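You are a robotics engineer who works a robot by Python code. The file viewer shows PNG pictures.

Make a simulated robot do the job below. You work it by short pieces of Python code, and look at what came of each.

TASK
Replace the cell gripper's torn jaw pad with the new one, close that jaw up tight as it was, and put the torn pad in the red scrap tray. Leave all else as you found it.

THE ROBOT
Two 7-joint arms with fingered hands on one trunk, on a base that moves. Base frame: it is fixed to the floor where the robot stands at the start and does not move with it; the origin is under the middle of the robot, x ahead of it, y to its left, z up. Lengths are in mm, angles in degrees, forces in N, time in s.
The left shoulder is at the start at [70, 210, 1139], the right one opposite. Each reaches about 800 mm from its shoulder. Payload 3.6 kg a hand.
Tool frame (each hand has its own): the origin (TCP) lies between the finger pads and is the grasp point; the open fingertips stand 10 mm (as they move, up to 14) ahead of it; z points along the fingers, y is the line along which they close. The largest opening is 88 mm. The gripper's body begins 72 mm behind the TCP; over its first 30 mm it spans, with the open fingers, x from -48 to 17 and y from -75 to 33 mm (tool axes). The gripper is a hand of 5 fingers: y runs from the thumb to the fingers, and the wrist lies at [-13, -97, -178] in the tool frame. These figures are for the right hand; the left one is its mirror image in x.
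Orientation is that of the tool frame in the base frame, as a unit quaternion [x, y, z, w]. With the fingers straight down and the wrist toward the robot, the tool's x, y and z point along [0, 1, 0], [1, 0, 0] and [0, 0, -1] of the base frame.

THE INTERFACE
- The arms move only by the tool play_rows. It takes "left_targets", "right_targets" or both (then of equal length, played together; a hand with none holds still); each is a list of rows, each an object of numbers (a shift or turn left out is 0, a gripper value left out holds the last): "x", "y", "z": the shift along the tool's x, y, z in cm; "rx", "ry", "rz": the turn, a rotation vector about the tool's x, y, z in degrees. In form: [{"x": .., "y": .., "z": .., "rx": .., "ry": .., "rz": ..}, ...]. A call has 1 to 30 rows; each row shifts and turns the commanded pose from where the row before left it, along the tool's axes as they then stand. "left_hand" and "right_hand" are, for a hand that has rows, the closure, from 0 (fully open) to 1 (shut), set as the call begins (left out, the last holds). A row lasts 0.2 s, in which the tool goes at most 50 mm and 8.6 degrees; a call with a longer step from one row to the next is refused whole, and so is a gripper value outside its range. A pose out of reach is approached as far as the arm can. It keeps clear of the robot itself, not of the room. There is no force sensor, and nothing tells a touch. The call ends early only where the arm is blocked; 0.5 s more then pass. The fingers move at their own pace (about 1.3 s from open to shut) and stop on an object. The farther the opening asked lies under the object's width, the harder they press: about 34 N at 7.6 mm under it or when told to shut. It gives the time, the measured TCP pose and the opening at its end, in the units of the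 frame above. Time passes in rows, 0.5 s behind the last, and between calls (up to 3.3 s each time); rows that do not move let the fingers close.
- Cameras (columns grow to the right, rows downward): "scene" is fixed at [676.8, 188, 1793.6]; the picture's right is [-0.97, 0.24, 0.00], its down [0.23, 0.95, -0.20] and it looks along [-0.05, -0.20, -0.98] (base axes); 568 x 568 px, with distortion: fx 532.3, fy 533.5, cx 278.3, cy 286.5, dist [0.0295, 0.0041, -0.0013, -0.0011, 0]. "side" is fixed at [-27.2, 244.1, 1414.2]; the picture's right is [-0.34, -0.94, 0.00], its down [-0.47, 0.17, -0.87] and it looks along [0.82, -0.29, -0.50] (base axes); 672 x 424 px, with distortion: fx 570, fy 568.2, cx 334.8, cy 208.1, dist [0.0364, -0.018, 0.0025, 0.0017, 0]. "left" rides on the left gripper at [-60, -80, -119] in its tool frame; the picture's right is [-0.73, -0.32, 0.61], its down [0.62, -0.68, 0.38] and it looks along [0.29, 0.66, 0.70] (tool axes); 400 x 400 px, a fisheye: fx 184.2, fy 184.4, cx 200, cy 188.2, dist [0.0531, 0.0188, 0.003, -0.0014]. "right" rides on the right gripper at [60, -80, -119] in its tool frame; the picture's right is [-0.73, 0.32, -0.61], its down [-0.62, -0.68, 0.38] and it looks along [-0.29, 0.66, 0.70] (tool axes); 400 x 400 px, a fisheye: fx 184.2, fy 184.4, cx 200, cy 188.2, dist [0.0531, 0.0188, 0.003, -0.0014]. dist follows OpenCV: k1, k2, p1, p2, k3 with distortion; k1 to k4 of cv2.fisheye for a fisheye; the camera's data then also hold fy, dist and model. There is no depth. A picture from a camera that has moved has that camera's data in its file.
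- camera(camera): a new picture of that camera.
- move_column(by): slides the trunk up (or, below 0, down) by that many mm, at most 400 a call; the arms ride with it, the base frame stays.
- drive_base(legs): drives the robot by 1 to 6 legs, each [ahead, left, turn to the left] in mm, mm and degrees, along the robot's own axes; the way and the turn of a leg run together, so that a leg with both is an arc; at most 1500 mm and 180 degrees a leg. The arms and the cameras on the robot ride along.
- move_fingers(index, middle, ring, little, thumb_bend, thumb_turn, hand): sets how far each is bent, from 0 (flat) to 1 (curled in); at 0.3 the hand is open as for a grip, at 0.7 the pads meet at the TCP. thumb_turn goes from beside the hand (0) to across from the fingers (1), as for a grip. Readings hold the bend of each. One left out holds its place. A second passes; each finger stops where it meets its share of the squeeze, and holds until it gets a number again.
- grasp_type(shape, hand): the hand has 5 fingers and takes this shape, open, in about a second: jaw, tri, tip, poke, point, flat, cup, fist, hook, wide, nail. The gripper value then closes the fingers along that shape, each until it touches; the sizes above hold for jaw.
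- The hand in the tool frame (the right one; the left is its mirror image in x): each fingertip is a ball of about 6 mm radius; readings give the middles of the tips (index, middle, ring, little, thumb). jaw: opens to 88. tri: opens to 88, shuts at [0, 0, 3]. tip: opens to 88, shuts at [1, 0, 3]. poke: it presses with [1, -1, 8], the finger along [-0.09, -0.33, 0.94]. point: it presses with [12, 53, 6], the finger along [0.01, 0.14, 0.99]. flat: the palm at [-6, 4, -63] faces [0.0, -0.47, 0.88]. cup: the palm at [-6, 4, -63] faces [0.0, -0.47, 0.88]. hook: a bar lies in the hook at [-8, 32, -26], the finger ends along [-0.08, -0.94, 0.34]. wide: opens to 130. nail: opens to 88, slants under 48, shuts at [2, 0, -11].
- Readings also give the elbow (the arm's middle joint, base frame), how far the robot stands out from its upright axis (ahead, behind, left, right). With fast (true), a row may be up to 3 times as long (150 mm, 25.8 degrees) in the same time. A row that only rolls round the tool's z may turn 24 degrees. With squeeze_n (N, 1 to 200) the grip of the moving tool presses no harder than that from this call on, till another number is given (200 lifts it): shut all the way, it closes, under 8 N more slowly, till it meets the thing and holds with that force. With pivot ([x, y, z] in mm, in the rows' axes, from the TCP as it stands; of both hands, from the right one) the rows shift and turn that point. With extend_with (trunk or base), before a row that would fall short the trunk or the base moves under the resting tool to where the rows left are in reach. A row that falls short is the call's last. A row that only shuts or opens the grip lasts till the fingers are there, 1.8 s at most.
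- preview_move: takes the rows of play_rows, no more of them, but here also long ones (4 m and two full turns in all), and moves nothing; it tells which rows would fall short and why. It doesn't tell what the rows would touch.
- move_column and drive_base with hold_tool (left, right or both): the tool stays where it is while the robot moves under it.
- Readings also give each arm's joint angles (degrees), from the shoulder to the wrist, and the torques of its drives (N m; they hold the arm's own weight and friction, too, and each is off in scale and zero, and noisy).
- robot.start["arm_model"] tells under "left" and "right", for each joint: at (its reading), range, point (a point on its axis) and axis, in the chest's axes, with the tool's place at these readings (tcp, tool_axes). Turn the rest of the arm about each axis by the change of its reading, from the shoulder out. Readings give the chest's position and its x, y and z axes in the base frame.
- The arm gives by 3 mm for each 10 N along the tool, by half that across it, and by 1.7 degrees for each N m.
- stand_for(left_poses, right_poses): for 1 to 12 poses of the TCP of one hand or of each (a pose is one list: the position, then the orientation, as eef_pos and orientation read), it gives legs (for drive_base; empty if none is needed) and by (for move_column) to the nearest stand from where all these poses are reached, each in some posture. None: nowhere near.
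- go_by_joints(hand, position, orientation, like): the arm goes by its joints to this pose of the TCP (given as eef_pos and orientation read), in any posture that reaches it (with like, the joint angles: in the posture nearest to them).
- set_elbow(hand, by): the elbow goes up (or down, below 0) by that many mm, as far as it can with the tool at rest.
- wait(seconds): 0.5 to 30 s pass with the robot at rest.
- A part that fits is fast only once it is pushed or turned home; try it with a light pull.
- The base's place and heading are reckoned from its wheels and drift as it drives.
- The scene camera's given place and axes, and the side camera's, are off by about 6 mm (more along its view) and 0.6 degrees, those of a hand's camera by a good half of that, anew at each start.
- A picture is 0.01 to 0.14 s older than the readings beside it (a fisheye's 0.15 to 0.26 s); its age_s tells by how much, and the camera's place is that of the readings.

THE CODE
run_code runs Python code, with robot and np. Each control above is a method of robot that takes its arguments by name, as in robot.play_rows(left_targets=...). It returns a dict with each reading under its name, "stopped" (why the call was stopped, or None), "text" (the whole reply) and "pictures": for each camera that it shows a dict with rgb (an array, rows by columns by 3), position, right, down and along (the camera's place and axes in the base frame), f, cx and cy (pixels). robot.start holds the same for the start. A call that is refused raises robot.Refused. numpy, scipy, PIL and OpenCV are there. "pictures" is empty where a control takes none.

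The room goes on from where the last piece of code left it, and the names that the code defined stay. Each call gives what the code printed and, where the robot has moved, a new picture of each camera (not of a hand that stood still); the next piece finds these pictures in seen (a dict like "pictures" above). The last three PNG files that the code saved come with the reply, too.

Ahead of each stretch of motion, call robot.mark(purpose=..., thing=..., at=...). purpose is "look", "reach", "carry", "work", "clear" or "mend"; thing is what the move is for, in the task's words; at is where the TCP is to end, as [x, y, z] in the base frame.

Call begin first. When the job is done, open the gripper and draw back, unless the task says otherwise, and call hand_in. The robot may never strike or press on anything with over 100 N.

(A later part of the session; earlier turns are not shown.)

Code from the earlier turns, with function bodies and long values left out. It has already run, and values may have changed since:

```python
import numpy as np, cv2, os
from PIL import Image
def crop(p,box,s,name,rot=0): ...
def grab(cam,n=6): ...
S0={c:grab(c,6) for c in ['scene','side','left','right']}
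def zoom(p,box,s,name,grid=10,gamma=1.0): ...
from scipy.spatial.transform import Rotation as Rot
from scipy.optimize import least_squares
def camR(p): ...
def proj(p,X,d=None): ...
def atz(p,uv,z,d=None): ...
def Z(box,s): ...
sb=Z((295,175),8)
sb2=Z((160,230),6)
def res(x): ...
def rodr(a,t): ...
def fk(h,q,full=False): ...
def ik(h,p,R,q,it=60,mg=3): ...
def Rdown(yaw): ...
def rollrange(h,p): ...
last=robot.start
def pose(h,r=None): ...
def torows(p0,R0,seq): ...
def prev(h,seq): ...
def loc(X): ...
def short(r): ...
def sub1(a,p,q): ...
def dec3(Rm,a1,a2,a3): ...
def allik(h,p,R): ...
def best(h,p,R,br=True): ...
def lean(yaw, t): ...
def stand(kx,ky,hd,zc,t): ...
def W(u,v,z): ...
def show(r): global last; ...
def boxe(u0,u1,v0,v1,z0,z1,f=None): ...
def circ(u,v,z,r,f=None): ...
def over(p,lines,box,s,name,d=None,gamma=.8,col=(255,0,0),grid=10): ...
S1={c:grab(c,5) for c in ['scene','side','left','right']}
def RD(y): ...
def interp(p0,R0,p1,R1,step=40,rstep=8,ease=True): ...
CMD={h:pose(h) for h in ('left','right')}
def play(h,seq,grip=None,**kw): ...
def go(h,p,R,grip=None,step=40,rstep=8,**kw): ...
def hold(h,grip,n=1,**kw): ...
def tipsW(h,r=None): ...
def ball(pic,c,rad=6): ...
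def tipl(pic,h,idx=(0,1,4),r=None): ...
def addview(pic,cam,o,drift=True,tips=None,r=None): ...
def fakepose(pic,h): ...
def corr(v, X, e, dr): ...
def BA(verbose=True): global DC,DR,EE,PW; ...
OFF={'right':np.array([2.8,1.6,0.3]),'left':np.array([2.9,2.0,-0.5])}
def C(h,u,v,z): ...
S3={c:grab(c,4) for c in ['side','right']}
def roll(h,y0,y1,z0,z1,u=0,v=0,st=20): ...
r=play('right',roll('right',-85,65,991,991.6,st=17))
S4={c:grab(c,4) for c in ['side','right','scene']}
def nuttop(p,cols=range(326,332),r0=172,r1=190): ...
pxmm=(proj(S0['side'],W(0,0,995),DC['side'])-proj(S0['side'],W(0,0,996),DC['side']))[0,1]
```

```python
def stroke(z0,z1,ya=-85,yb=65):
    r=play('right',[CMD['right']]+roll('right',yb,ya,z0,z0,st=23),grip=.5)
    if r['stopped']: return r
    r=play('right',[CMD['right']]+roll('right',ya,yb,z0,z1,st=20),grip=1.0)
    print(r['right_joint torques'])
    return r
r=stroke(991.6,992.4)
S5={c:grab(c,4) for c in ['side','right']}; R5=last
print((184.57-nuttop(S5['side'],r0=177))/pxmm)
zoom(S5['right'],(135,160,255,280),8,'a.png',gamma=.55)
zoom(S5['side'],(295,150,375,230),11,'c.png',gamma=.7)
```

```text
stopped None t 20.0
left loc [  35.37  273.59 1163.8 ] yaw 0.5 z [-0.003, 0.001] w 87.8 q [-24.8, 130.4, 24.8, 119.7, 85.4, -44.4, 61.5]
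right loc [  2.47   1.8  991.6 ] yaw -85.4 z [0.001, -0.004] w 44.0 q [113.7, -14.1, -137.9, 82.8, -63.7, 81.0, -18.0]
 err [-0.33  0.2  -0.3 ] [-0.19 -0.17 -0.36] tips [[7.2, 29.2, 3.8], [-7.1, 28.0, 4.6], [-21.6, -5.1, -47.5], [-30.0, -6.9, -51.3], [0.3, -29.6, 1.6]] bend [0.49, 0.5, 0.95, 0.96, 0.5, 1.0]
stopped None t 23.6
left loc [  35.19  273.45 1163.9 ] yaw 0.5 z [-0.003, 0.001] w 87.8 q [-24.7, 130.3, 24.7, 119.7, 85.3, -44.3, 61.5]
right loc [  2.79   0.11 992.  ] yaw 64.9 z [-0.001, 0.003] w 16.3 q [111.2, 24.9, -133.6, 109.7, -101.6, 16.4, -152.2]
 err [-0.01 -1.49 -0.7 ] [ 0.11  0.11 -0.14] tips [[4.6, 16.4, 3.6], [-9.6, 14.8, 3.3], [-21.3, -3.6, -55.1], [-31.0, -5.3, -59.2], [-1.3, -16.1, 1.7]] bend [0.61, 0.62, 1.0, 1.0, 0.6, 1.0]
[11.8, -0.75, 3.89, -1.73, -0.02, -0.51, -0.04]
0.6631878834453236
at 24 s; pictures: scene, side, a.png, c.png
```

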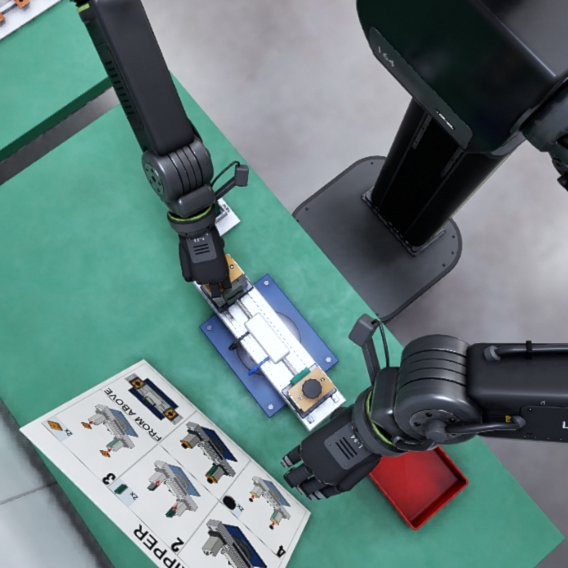

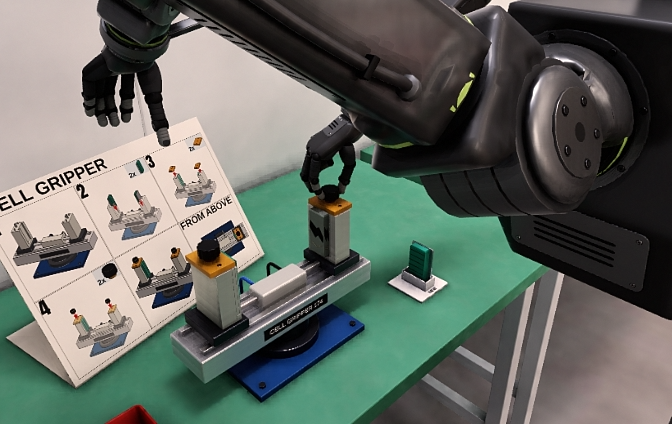

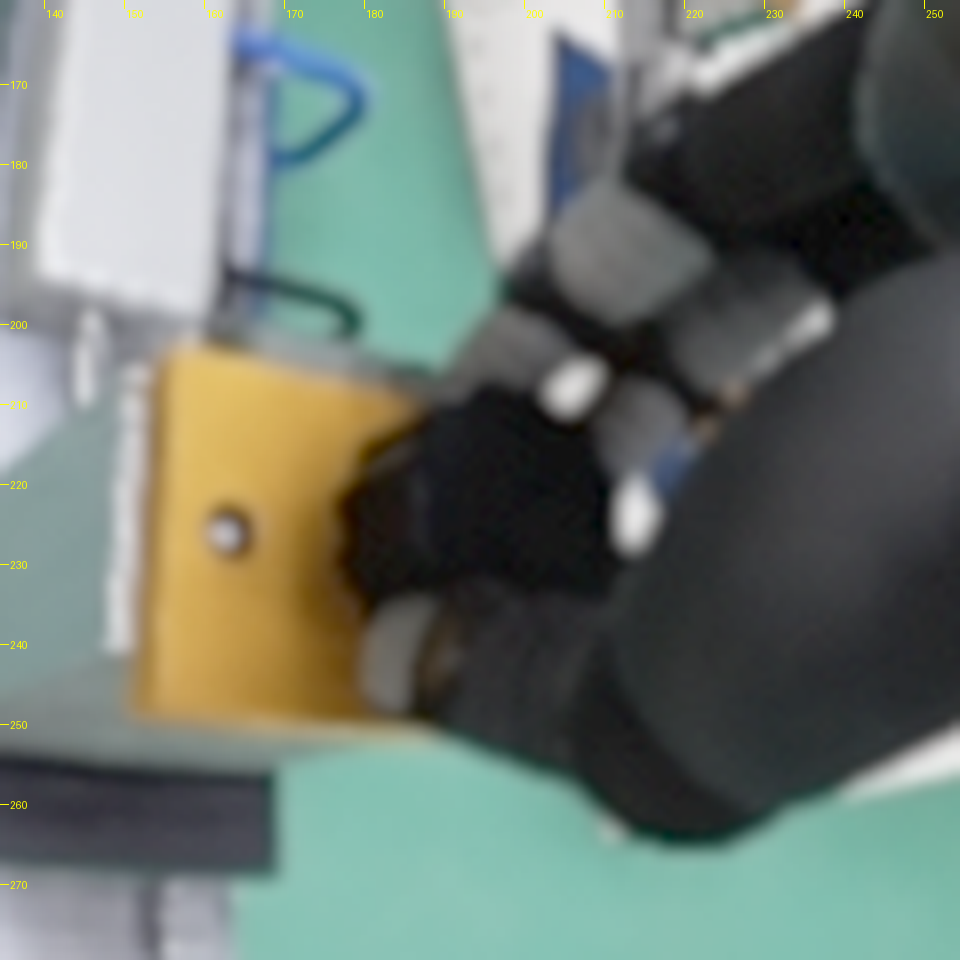

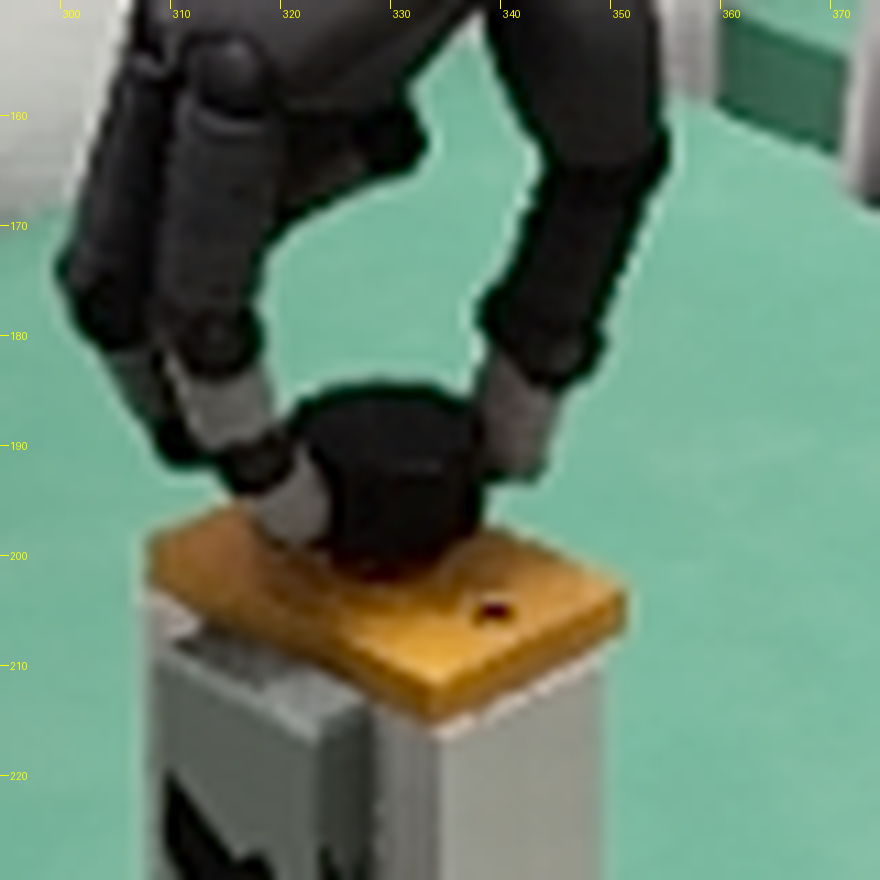

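```python
r=stroke(991.4,993.6)
S6={c:grab(c,4) for c in ['side','right']}; R6=last
print((184.57-nuttop(S6['side'],r0=177))/pxmm)
zoom(S6['side'],(295,150,375,230),8,'c.png',gamma=.7)
```

```text
stopped None t 27.1
left loc [  35.41  273.68 1163.8 ] yaw 0.5 z [-0.003, 0.001] w 87.8 q [-24.6, 130.5, 24.8, 119.7, 85.6, -44.4, 61.4]
right loc [  2.71   1.14 991.2 ] yaw -85.4 z [0.004, -0.001] w 44.1 q [113.9, -14.1, -138.0, 82.9, -63.5, 80.7, -18.1]
 err [-0.09 -0.46 -0.5 ] [ 0.06 -0.22 -0.36] tips [[6.5, 27.7, 3.5], [-7.0, 28.0, 4.1], [-20.8, -6.4, -46.0], [-30.0, -7.2, -52.2], [0.1, -28.7, 2.7]] bend [0.49, 0.5, 0.95, 0.96, 0.5, 1.0]
stopped None t 30.7
left loc [  35.28  273.63 1164.  ] yaw 0.5 z [-0.003, 0.001] w 87.8 q [-24.4, 130.3, 24.7, 119.6, 85.9, -44.5, 61.0]
right loc [  2.39   1.4  992.1 ] yaw 64.9 z [0.005, 0.002] w 13.1 q [111.1, 25.5, -132.9, 109.9, -101.6, 17.2, -152.5]
 err [-0.41 -0.2  -1.8 ] [ 0.23 -0.23 -0.14] tips [[8.7, 13.9, 4.0], [-8.8, 14.7, 3.0], [-22.0, -4.8, -55.2], [-31.1, -5.0, -58.6], [-2.6, -16.6, 1.4]] bend [0.61, 0.62, 1.0, 1.0, 0.6, 1.0]
[12.59, -0.46, 4.46, -2.22, -0.05, -0.65, -0.01]
1.2527557415109714
at 31 s; pictures: scene, right, side, c.png
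```

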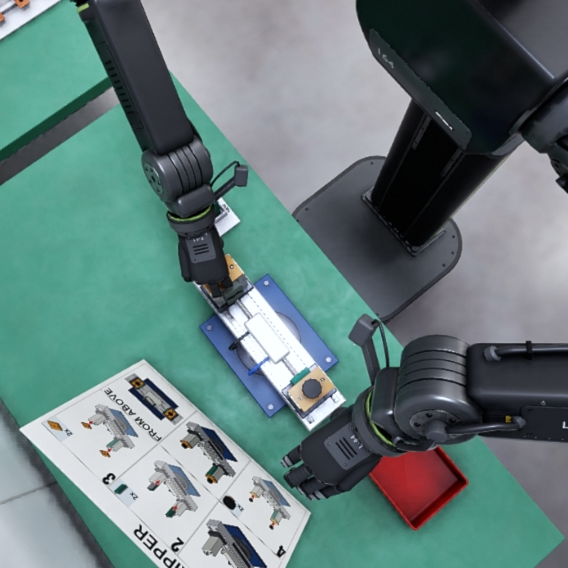

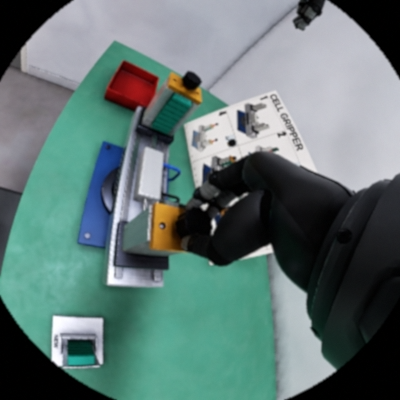

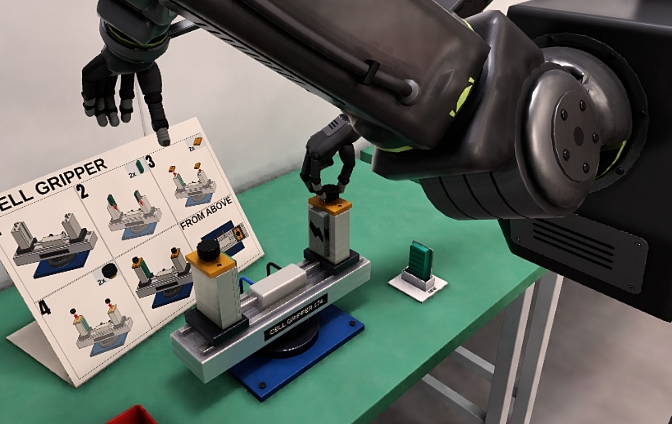

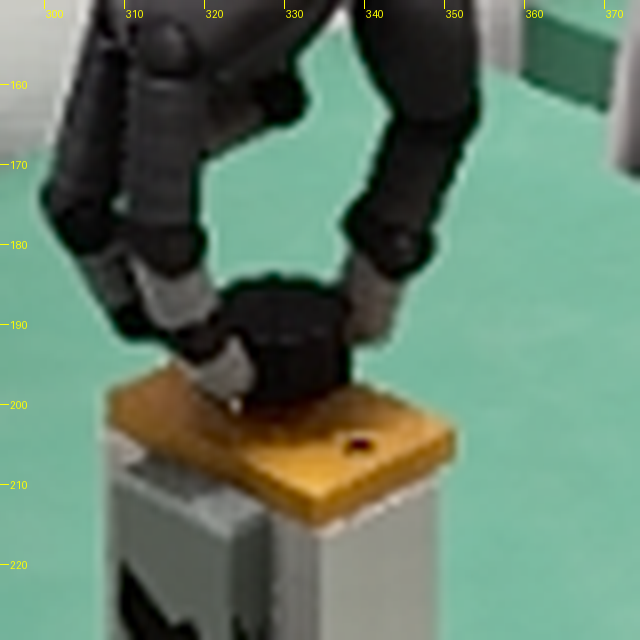

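```python
def strip(pics,box,s,name,gamma=.55,lines=None,cam=None):
    ims=[over(p,lines or [],box,s,None,DC[cam] if cam else None,gamma=gamma) for p in pics]
    o=Image.new('RGB',(sum(i.width for i in ims),ims[0].height))
    x=0
    for i in ims: o.paste(i,(x,0)); x+=i.width
    o.save(name)
strip([S0['side'],S5['side'],S6['side']],(310,174,350,214),13,'a.png',gamma=.45)
strip([S5['right'],S6['right']],(160,185,230,255),11,'b.png',gamma=.4)
```

```text
at 31 s; pictures: a.png, b.png
```

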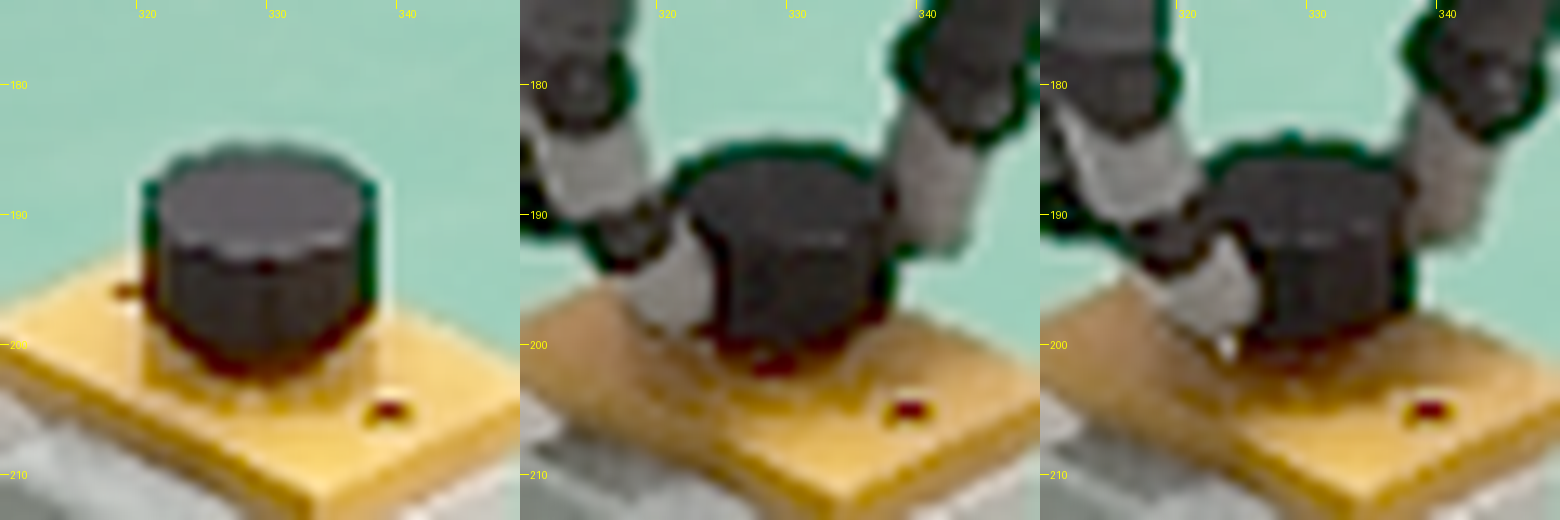

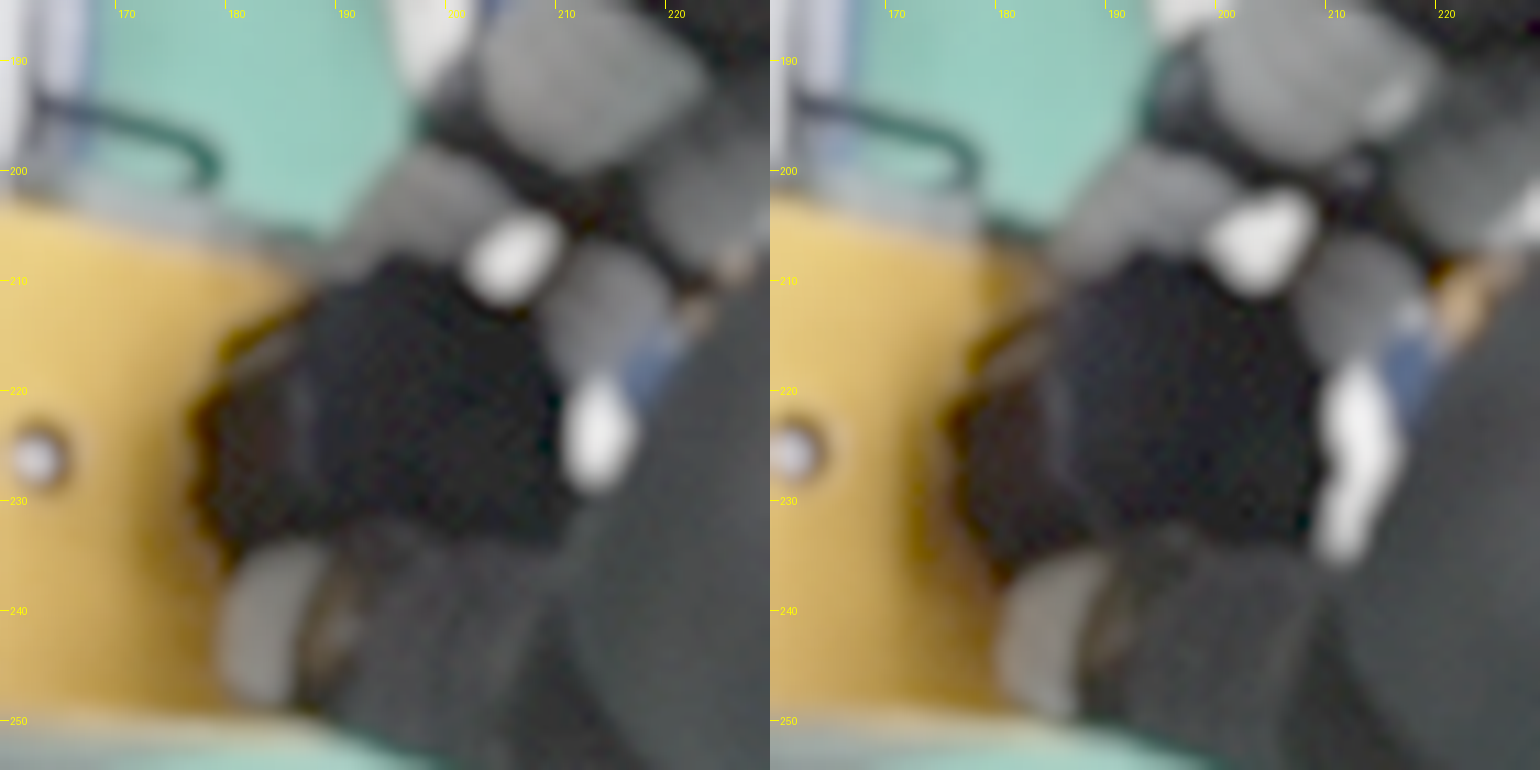

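```python
nst=3; rise=[0,.32,.66,1.25]
def more():
    global nst,S7,R7
    z=990.3+nst*.417
    r=stroke(z,z+2.6); nst+=1
    S7={c:grab(c,4) for c in ['side','right']}; R7=last
    rise.append((184.57-nuttop(S7['side'],r0=175))/pxmm); print(nst,np.round(rise,2),'expected',nst*.417)
    return rise[-1]-nst*.417
e=more()
if e<.6: e=more()
zoom(S7['side'],(295,150,375,230),8,'c.png',gamma=.6)
```

```text
stopped None t 34.3
left loc [  35.46  273.55 1163.8 ] yaw 0.5 z [-0.003, 0.001] w 87.8 q [-24.8, 130.5, 24.7, 119.7, 85.3, -44.2, 61.6]
right loc [  1.89   1.51 991.3 ] yaw -85.2 z [-0.001, -0.004] w 44.0 q [113.6, -14.2, -138.0, 82.7, -63.6, 80.9, -18.2]
 err [-0.91 -0.09 -0.55] [-0.22 -0.06 -0.25] tips [[7.1, 28.5, 3.3], [-6.7, 27.6, 2.6], [-21.2, -5.4, -47.1], [-30.9, -7.3, -50.9], [-0.2, -29.0, 2.1]] bend [0.5, 0.5, 0.95, 0.96, 0.5, 1.0]
stopped None t 38.2
left loc [  35.56  273.06 1164.  ] yaw 0.5 z [-0.003, 0.001] w 87.8 q [-24.4, 130.3, 24.6, 119.7, 85.6, -44.3, 61.2]
right loc [  3.24  -0.1  993.1 ] yaw 65.1 z [0.007, 0.001] w 14.6 q [110.9, 25.6, -132.7, 109.7, -101.3, 17.3, -153.4]
 err [ 0.44 -1.7  -1.35] [ 0.23 -0.34  0.09] tips [[9.0, 15.1, 3.6], [-8.9, 15.4, 4.9], [-21.7, -4.0, -55.2], [-30.9, -5.1, -59.4], [3.8, -16.9, 1.8]] bend [0.61, 0.61, 1.0, 1.0, 0.59, 0.99]
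[12.31, -1.19, 5.37, -1.19, 0.06, -1.04, 0.12]
4 [0.   0.32 0.66 1.25 1.8 ] expected 1.668
Traceback (most recent call last):
  File "code23", line 11, in <module>
    if e<.6: e=more()
               ~~~~^^
  File "code23", line 6, in more
    r=stroke(z,z+2.6); nst+=1
  File "code20", line 3, in stroke
    r=play('right',[CMD['right']]+roll('right',yb,ya,z0,z0,st=23),grip=.5)
  File "code13", line 6, in play
    r=robot.play_rows(**a,**kw); CMD[h]=seq[-1]; show(r)
Refused: row 2 steps farther than a row can; nothing moved
at 38 s; pictures: scene, side
```

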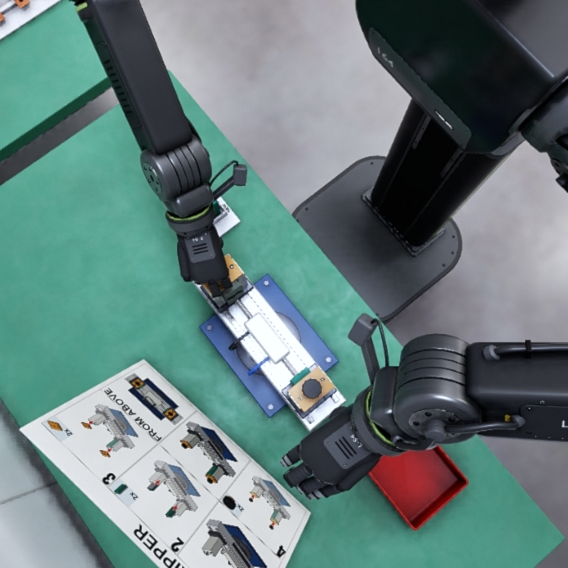

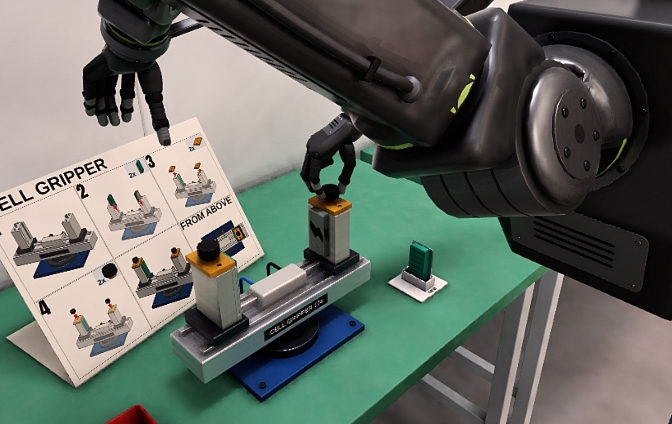

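```python
def zcmd(h): return CMD[h][0][2]-OFF[h][2]
def stroke(z0,z1,ya=-85,yb=65):
    r=play('right',[CMD['right']]+roll('right',yb,ya,zcmd('right'),z0,st=23),grip=.5)
    if r['stopped']: return r
    r=play('right',[CMD['right']]+roll('right',ya,yb,z0,z1,st=20),grip=1.0)
    print(r['right_joint torques'])
    return r
e=more()
zoom(S7['side'],(295,150,375,230),8,'c.png',gamma=.6)
```

```text
stopped None t 41.8
left loc [  35.5   273.64 1163.7 ] yaw 0.5 z [-0.003, 0.001] w 87.8 q [-24.6, 130.5, 24.7, 119.7, 85.6, -44.3, 61.4]
right loc [  2.86   1.95 992.9 ] yaw -85.2 z [-0.0, -0.002] w 44.0 q [113.9, -14.1, -138.0, 82.8, -63.5, 80.8, -18.2]
 err [0.06 0.35 0.63] [-0.11 -0.03 -0.25] tips [[7.8, 27.5, 3.0], [-8.3, 27.8, 2.4], [-21.0, -6.2, -45.5], [-29.9, -7.1, -52.5], [-1.0, -28.5, 1.9]] bend [0.5, 0.5, 0.95, 0.96, 0.5, 1.0]
stopped None t 45.4
left loc [  35.5   273.64 1163.8 ] yaw 0.5 z [-0.003, 0.001] w 87.8 q [-24.5, 130.4, 24.5, 119.7, 85.5, -44.2, 61.3]
right loc [  2.59   0.64 992.5 ] yaw 65.1 z [0.002, -0.001] w 15.7 q [110.8, 25.5, -132.7, 109.7, -100.7, 17.4, -153.7]
 err [-0.21 -0.96 -2.37] [-0.   -0.11  0.09] tips [[6.5, 15.7, 4.8], [-9.9, 14.9, 3.9], [-21.7, -4.1, -54.9], [-30.7, -3.6, -59.3], [0.7, -16.7, 2.3]] bend [0.61, 0.61, 1.0, 1.0, 0.59, 1.0]
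[12.91, 0.24, 4.38, -3.35, -0.13, -0.47, -0.11]
5 [0.   0.32 0.66 1.25 1.8  2.1 ] expected 2.085
at 45 s; pictures: scene, side, c.png
```

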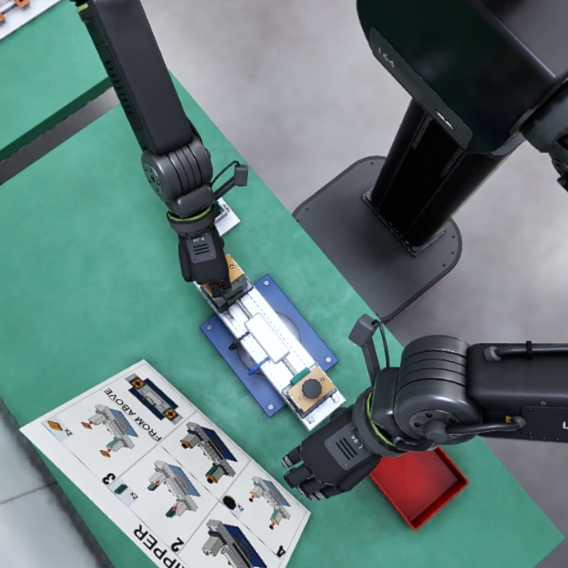

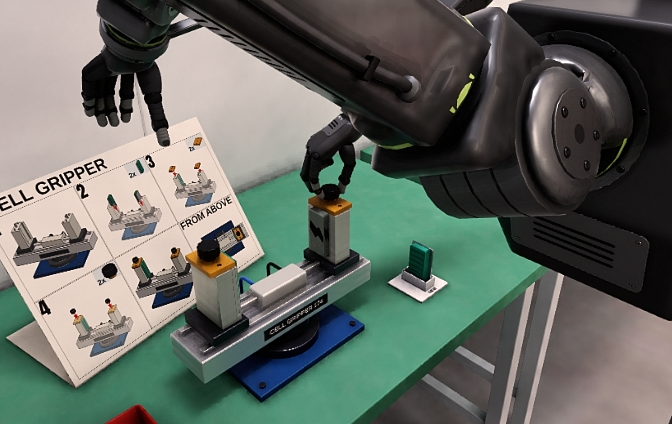

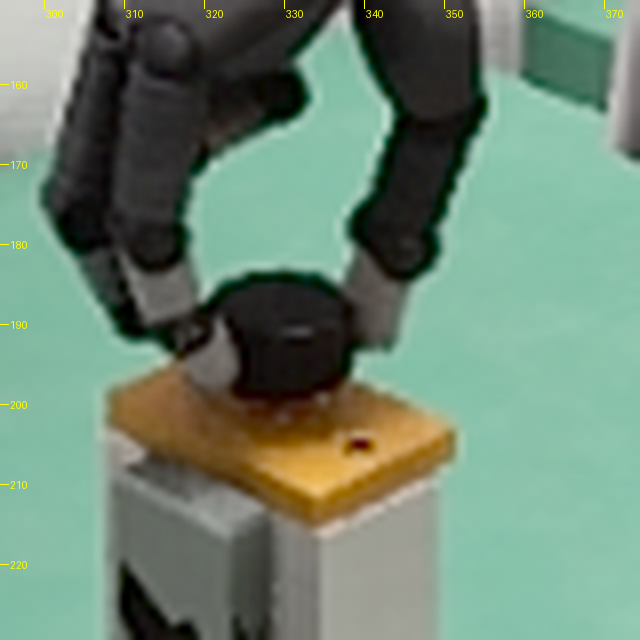

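```python
for k in range(3):
    e=more()
    if abs(e)>.45 or last['stopped']: break
zoom(S7['side'],(295,150,375,230),8,'c.png',gamma=.6)
```

```text
stopped None t 49.0
left loc [  35.54  273.73 1163.8 ] yaw 0.5 z [-0.003, 0.001] w 87.8 q [-24.6, 130.6, 24.6, 119.7, 85.5, -44.2, 61.5]
right loc [  2.48   2.79 991.  ] yaw -85.4 z [-0.0, -0.002] w 44.3 q [113.5, -13.9, -137.7, 82.7, -63.8, 81.2, -18.1]
 err [-0.32  1.19 -1.68] [-0.11 -0.03 -0.36] tips [[7.3, 27.1, 3.6], [-7.5, 28.0, 2.6], [-20.7, -5.7, -46.4], [-31.2, -6.0, -52.0], [-0.3, -28.4, 2.3]] bend [0.5, 0.5, 0.95, 0.96, 0.5, 1.0]
stopped None t 52.9
left loc [  34.57  272.09 1165.7 ] yaw 0.5 z [-0.003, 0.001] w 87.8 q [-24.2, 130.4, 24.6, 119.7, 85.9, -44.4, 61.0]
right loc [  3.37  -1.26 993.1 ] yaw 65.1 z [0.004, 0.005] w 17.3 q [110.9, 25.9, -132.5, 109.9, -101.0, 17.4, -153.6]
 err [ 0.57 -2.86 -2.18] [ 0.34 -0.12  0.09] tips [[7.2, 16.7, 2.5], [-9.3, 14.7, 2.9], [-21.2, -3.7, -54.6], [-30.2, -4.2, -58.8], [0.3, -16.5, 1.6]] bend [0.6, 0.62, 1.0, 1.0, 0.6, 1.0]
[12.08, -2.27, 5.32, -0.52, 0.19, -1.29, 0.16]
6 [0.   0.32 0.66 1.25 1.8  2.1  2.7 ] expected 2.502
stopped None t 56.3
left loc [  34.37  274.05 1164.5 ] yaw 0.5 z [-0.003, 0.001] w 87.8 q [-24.5, 130.7, 24.6, 119.7, 85.6, -44.2, 61.4]
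right loc [  3.09   1.95 992.6 ] yaw -85.1 z [-0.0, -0.002] w 44.5 q [113.9, -13.8, -137.7, 83.0, -63.8, 81.0, -18.2]
 err [ 0.29  0.35 -0.5 ] [-0.11 -0.03 -0.14] tips [[6.5, 28.2, 2.4], [-7.4, 28.2, 3.3], [-20.9, -6.1, -47.2], [-30.6, -6.7, -51.8], [0.6, -29.5, 2.1]] bend [0.5, 0.5, 0.95, 0.96, 0.5, 1.0]
stopped None t 60.2
left loc [  35.04  272.64 1164.3 ] yaw 0.5 z [-0.003, 0.001] w 87.8 q [-24.3, 130.5, 24.4, 119.8, 85.6, -44.2, 61.3]
right loc [  4.59   1.15 994.7 ] yaw 65.3 z [0.01, -0.002] w 13.4 q [111.0, 25.7, -132.6, 110.0, -101.3, 17.6, -153.6]
 err [ 1.79 -0.45 -1.  ] [ 0.11 -0.57  0.32] tips [[9.1, 13.5, 4.3], [-6.4, 16.4, 4.5], [-21.3, -3.8, -54.8], [-30.6, -5.4, -59.7], [-2.0, -16.5, 2.6]] bend [0.61, 0.61, 1.0, 1.0, 0.6, 1.0]
[11.65, -0.98, 4.45, 0.06, 0.23, -0.78, 0.12]
7 [0.   0.32 0.66 1.25 1.8  2.1  2.7  3.29] expected 2.919
stopped None t 63.6
left loc [  34.55  272.76 1164.4 ] yaw 0.5 z [-0.003, 0.001] w 87.8 q [-24.6, 130.7, 24.5, 119.7, 85.5, -44.1, 61.6]
right loc [  1.67   0.3  992.2 ] yaw -85.2 z [0.0, 0.0] w 43.9 q [113.7, -13.7, -137.6, 83.0, -64.1, 81.2, -18.0]
 err [-1.13 -1.3  -1.32] [ 0.    0.   -0.25] tips [[8.8, 28.3, 2.8], [-7.4, 27.5, 3.2], [-21.3, -5.8, -47.1], [-30.3, -7.2, -53.3], [0.5, -29.0, 2.0]] bend [0.5, 0.5, 0.95, 0.97, 0.5, 1.0]
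stopped None t 67.4
left loc [  34.87  272.28 1164.5 ] yaw 0.5 z [-0.003, 0.001] w 87.8 q [-24.2, 130.5, 24.4, 119.7, 85.9, -44.2, 61.1]
right loc [  2.48  -0.08 993.1 ] yaw 65.4 z [0.001, -0.003] w 15.8 q [111.4, 25.4, -133.1, 109.7, -99.2, 17.2, -155.0]
 err [-0.32 -1.68 -3.02] [-0.11 -0.11  0.43] tips [[7.7, 15.9, 2.9], [-9.9, 15.5, 3.9], [-20.9, -3.0, -54.2], [-31.0, -4.4, -60.1], [2.9, -16.5, 1.4]] bend [0.61, 0.62, 1.0, 1.0, 0.59, 1.0]
[13.6, -0.65, 5.53, -2.77, 0.11, -1.09, 0.04]
8 [0.   0.32 0.66 1.25 1.8  2.1  2.7  3.29 3.79] expected 3.336
at 67 s; pictures: scene, side, c.png
```

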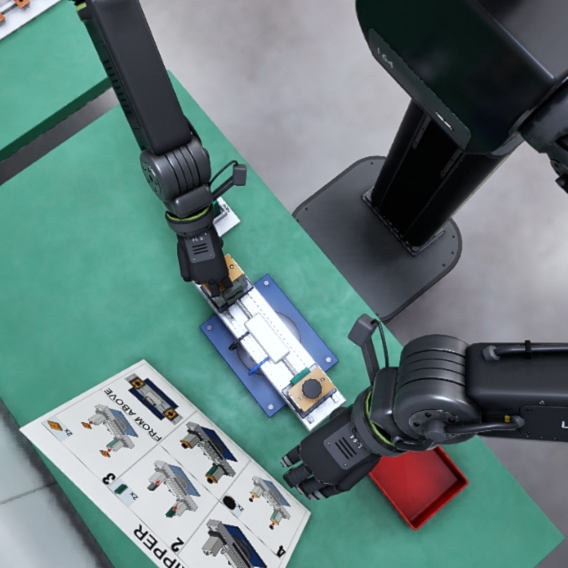

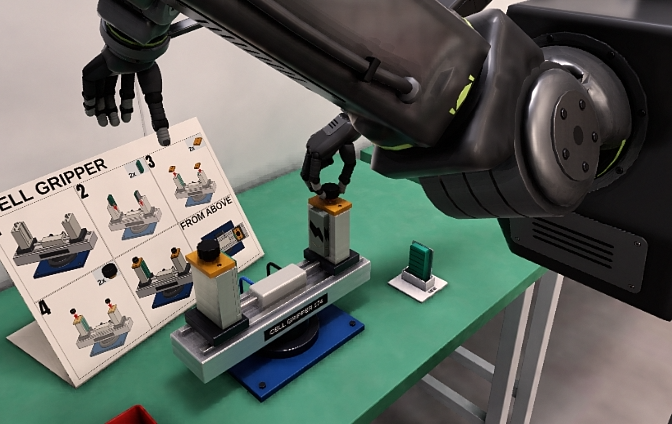

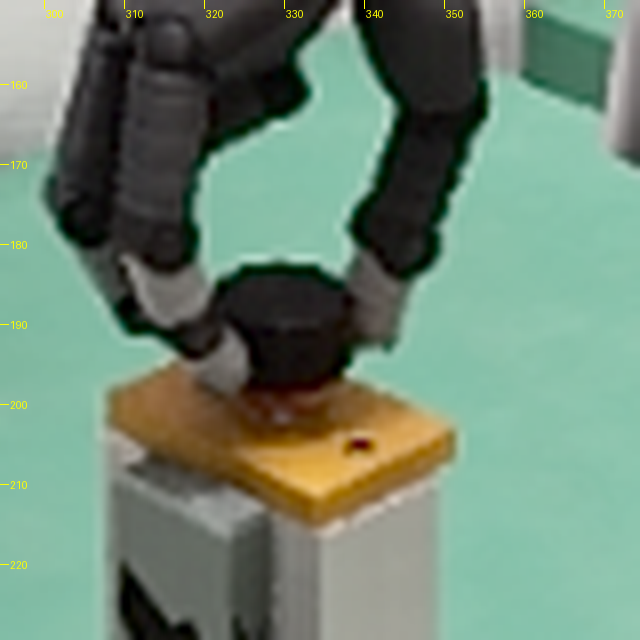

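```python
def more():
    global nst,S7,R7
    z=990.3+rise[-1]
    r=stroke(z,z+2.8); nst+=1
    S7={c:grab(c,4) for c in ['side','right']}; R7=last
    rise.append((184.57-nuttop(S7['side'],r0=173))/pxmm); print(nst,np.round(rise,2))
    return rise[-1]-rise[-2]-.52
for k in range(3):
    e=more()
    if abs(e)>.35 or last['stopped']: break
zoom(S7['side'],(295,150,375,230),8,'c.png',gamma=.6)
```

```text
stopped None t 70.8
left loc [  34.64  272.72 1164.5 ] yaw 0.5 z [-0.003, 0.001] w 87.8 q [-24.6, 130.4, 25.0, 119.6, 85.8, -44.6, 61.2]
right loc [  3.59   3.05 995.3 ] yaw -85.1 z [-0.002, -0.002] w 44.4 q [114.2, -13.8, -137.7, 82.9, -63.5, 81.2, -18.6]
 err [0.79 1.45 0.91] [-0.14  0.08 -0.14] tips [[6.5, 27.9, 3.2], [-7.0, 28.3, 2.4], [-21.7, -5.3, -47.1], [-30.4, -6.4, -51.7], [0.4, -28.8, 2.5]] bend [0.5, 0.5, 0.95, 0.96, 0.5, 1.0]
stopped None t 74.8
left loc [  36.31  273.49 1164.5 ] yaw 0.5 z [-0.003, 0.001] w 87.8 q [-24.5, 130.2, 24.8, 119.8, 85.5, -44.5, 61.3]
right loc [  4.69   0.89 996.1 ] yaw 65.2 z [0.005, -0.003] w 16.8 q [110.4, 26.3, -131.4, 109.9, -100.3, 18.8, -154.7]
 err [ 1.89 -0.71 -1.09] [-0.   -0.34  0.2 ] tips [[5.6, 16.5, 2.9], [-6.4, 16.3, 3.2], [-21.9, -3.3, -55.0], [-31.1, -5.4, -60.1], [6.5, -16.6, 1.6]] bend [0.61, 0.61, 1.0, 1.0, 0.59, 0.98]
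[12.24, -1.29, 5.45, 0.17, 0.3, -0.95, 0.15]
9 [0.   0.32 0.66 1.25 1.8  2.1  2.7  3.29 3.79 4.45]
stopped None t 78.4
left loc [  34.29  273.65 1165.1 ] yaw 0.5 z [-0.003, 0.001] w 87.8 q [-24.5, 130.4, 25.0, 119.6, 85.9, -44.6, 61.0]
right loc [  3.77   1.75 994.2 ] yaw -84.9 z [-0.0, -0.002] w 44.5 q [114.5, -14.0, -137.7, 83.0, -63.3, 81.1, -18.7]
 err [ 0.97  0.15 -0.85] [-0.11 -0.03  0.11] tips [[7.0, 28.2, 3.0], [-6.8, 27.4, 2.4], [-21.2, -5.9, -46.9], [-30.1, -6.7, -51.7], [0.5, -28.7, 1.6]] bend [0.5, 0.5, 0.95, 0.96, 0.5, 1.0]
stopped None t 81.8
left loc [  33.71  273.58 1165.3 ] yaw 0.5 z [-0.003, 0.001] w 87.8 q [-24.6, 130.3, 24.8, 119.6, 85.6, -44.4, 61.2]
right loc [  2.59   0.86 997.9 ] yaw 64.9 z [0.004, 0.0] w 15.7 q [110.7, 26.4, -131.4, 110.1, -100.4, 18.8, -154.2]
 err [-0.21 -0.74  0.05] [ 0.11 -0.23 -0.14] tips [[5.8, 17.3, 4.2], [-8.0, 16.3, 4.6], [-21.5, -3.8, -54.6], [-31.0, -5.3, -59.4], [0.9, -15.5, 2.2]] bend [0.6, 0.61, 1.0, 1.0, 0.6, 1.0]
[11.11, -0.83, 3.61, -1.52, 0.0, -0.39, -0.05]
10 [0.   0.32 0.66 1.25 1.8  2.1  2.7  3.29 3.79 4.45 6.71]
at 82 s; pictures: scene, right, side, c.png
```

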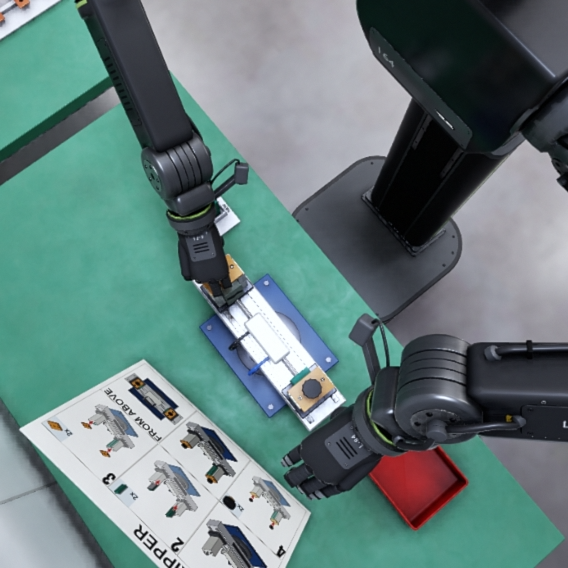

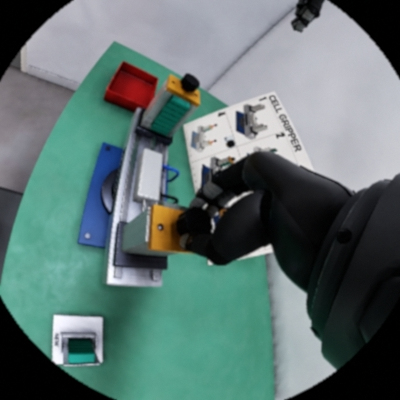

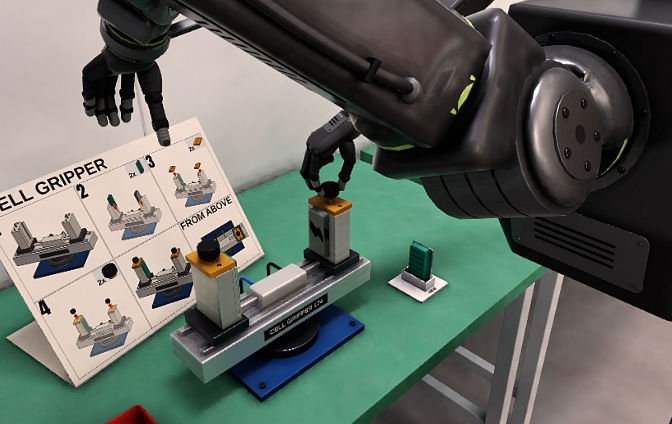

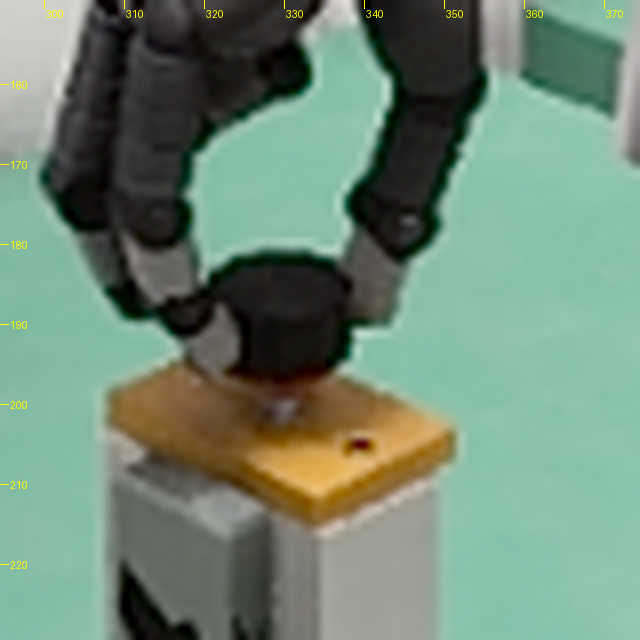

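```python
def zat(p,uv,u,v,d):
    r=least_squares(lambda q:(proj(p,W(u,v,q[0]),d)[0]-uv)[1:],[800.]); return r.x[0]
b=loc(PW['blueLn']); print(b,zat(S0['side'],sb2(608,1005),b[0],b[1],DC['side']),zat(S0['side'],sb2(608,1034),b[0],b[1],DC['side']))
b=loc(PW['blueRn']); print(b,zat(S0['side'],sb2(1226,570),b[0],b[1],DC['side']),zat(S0['side'],sb2(1226,596),b[0],b[1],DC['side']))
b=loc(PW['hold_fn']); print(b,zat(S0['side'],sb(1015,1012),b[0],b[1],DC['side']),zat(S0['side'],sb(1015,1026),b[0],b[1],DC['side']))
def path(h,wps,step=40,rstep=8,blend=25,start=None):
    # flowing path through waypoints [(p,R,speed)], corners rounded
    P=[start or CMD[h]]+[(w[0],w[1]) for w in wps]; sp=[w[2] if len(w)>2 else step for w in wps]
    T=[0]
    for i in range(len(wps)):
        T.append(T[-1]+max(np.linalg.norm(P[i+1][0]-P[i][0])/sp[i],np.degrees(Rot.from_matrix(P[i][1].T@P[i+1][1]).magnitude())/rstep,1e-3))
    from scipy.spatial.transform import Slerp
    sl=Slerp(T,Rot.from_matrix([a[1] for a in P])); X=np.array([a[0] for a in P])
    n=int(np.ceil(T[-1]+1)); out=[]
    for k in range(1,n+1):
        t=k*(T[-1]+1)/n-.5; ts=np.clip(t+np.linspace(-.5,.5,9),0,T[-1])
        out.append((np.array([np.interp(ts,T,X[:,j]).mean() for j in range(3)]),sl(np.clip(ts.mean(),0,T[-1])).as_matrix()))
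    out[-1]=P[-1]
    return out
NUT=(60,-150)
seq=path('right',[(C('right',0,0,1022),RD(65),12),(C('right',25,-80,1030),RD(65)),(C('right',*NUT,950),RD(65)),(C('right',*NUT,800),RD(65)),(C('right',*NUT,780),RD(65),8)])
print(len(seq),short(prev('right',seq)))
over(S1['scene'],circ(*NUT,765,14),(120,150,300,330),4,'a.png',DC['scene'])
```

```text
[-84.81 219.72 772.22] 772.7764409747188 763.0695357110251
[-83.9    3.23 773.65] 773.6100451123274 764.2515273654889
[-109.66 -116.93  768.99] 770.0881312902576 766.1832010552428
15 right hand would fall short: row 4, 5, 6, 7, 8 (row 4: joint 7 at its end (1 is at the shoulder); short by 14.0 mm and 0.0 degrees; another posture of the arm reaches the last pose; with extend_with the robot looks for a place from which the rows are in reach)
at 82 s; pictures: scene, side, a.png
```

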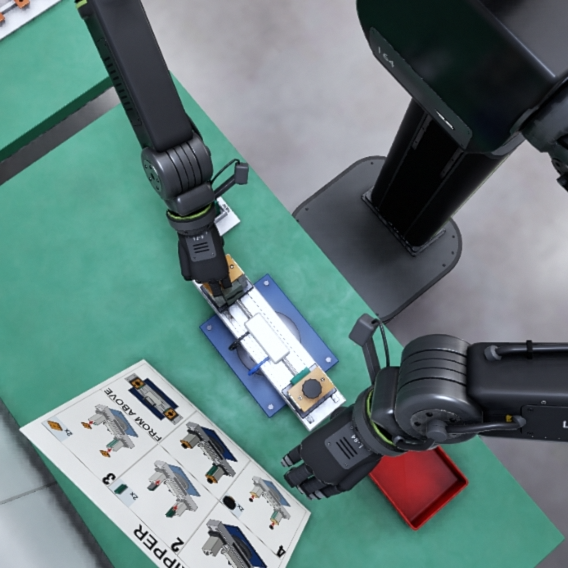

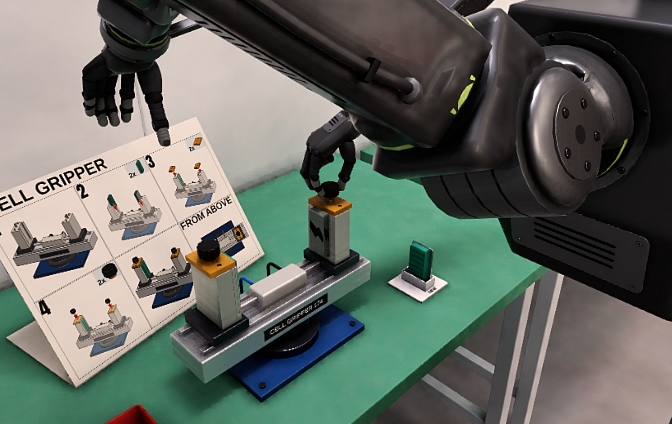

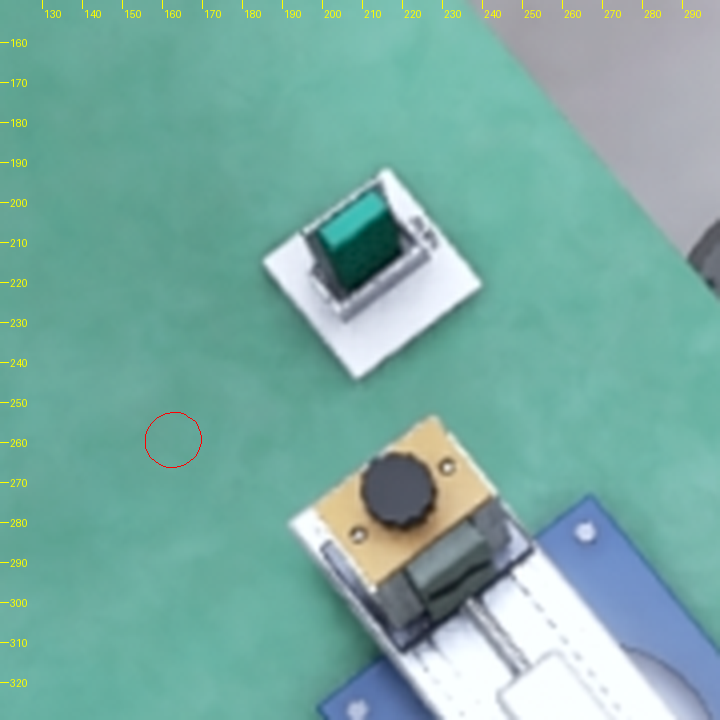

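```python
seq=path('right',[(C('right',0,0,1024),RD(65),10),(C('right',20,-70,1030),RD(45)),(C('right',*NUT,950),RD(35)),(C('right',*NUT,797),RD(35)),(C('right',*NUT,779.8),RD(35),6)])
r=prev('right',seq); print(len(seq),short(r))
if 'every row' in r['text']:
    robot.mark(purpose='carry',thing='thumb nut to the bench',at=seq[-1][0].tolist())
    r=play('right',seq); print(r['right_joint torques'])
    S8={c:grab(c,4) for c in ['side','right']}; R8=last
    zoom(S8['side'],(295,165,415,265),9,'a.png',gamma=.6)
    zoom(S8['right'],(150,170,250,270),9,'b.png',gamma=.6)
```

```text
16 every row is in reach
stopped None t 86.1
left loc [  33.82  273.09 1164.9 ] yaw 0.5 z [-0.003, 0.001] w 87.8 q [-24.6, 130.3, 24.7, 119.6, 85.5, -44.3, 61.3]
right loc [  62.41 -148.9   778.5 ] yaw 35.0 z [0.0, -0.003] w 15.3 q [68.5, 39.0, -116.3, 82.5, -145.4, 17.9, -126.3]
 err [-0.39 -0.5  -1.6 ] [-0.14 -0.08  0.05] tips [[5.9, 15.2, 3.0], [-6.6, 15.3, 4.0], [-20.9, -3.7, -55.2], [-31.0, -5.3, -59.4], [-2.1, -17.0, 1.4]] bend [0.61, 0.61, 1.0, 1.0, 0.6, 1.0]
[9.94, 0.66, 3.62, 1.13, 0.04, -0.2, 0.02]
at 86 s; pictures: scene, right, side, a.png, b.png
```

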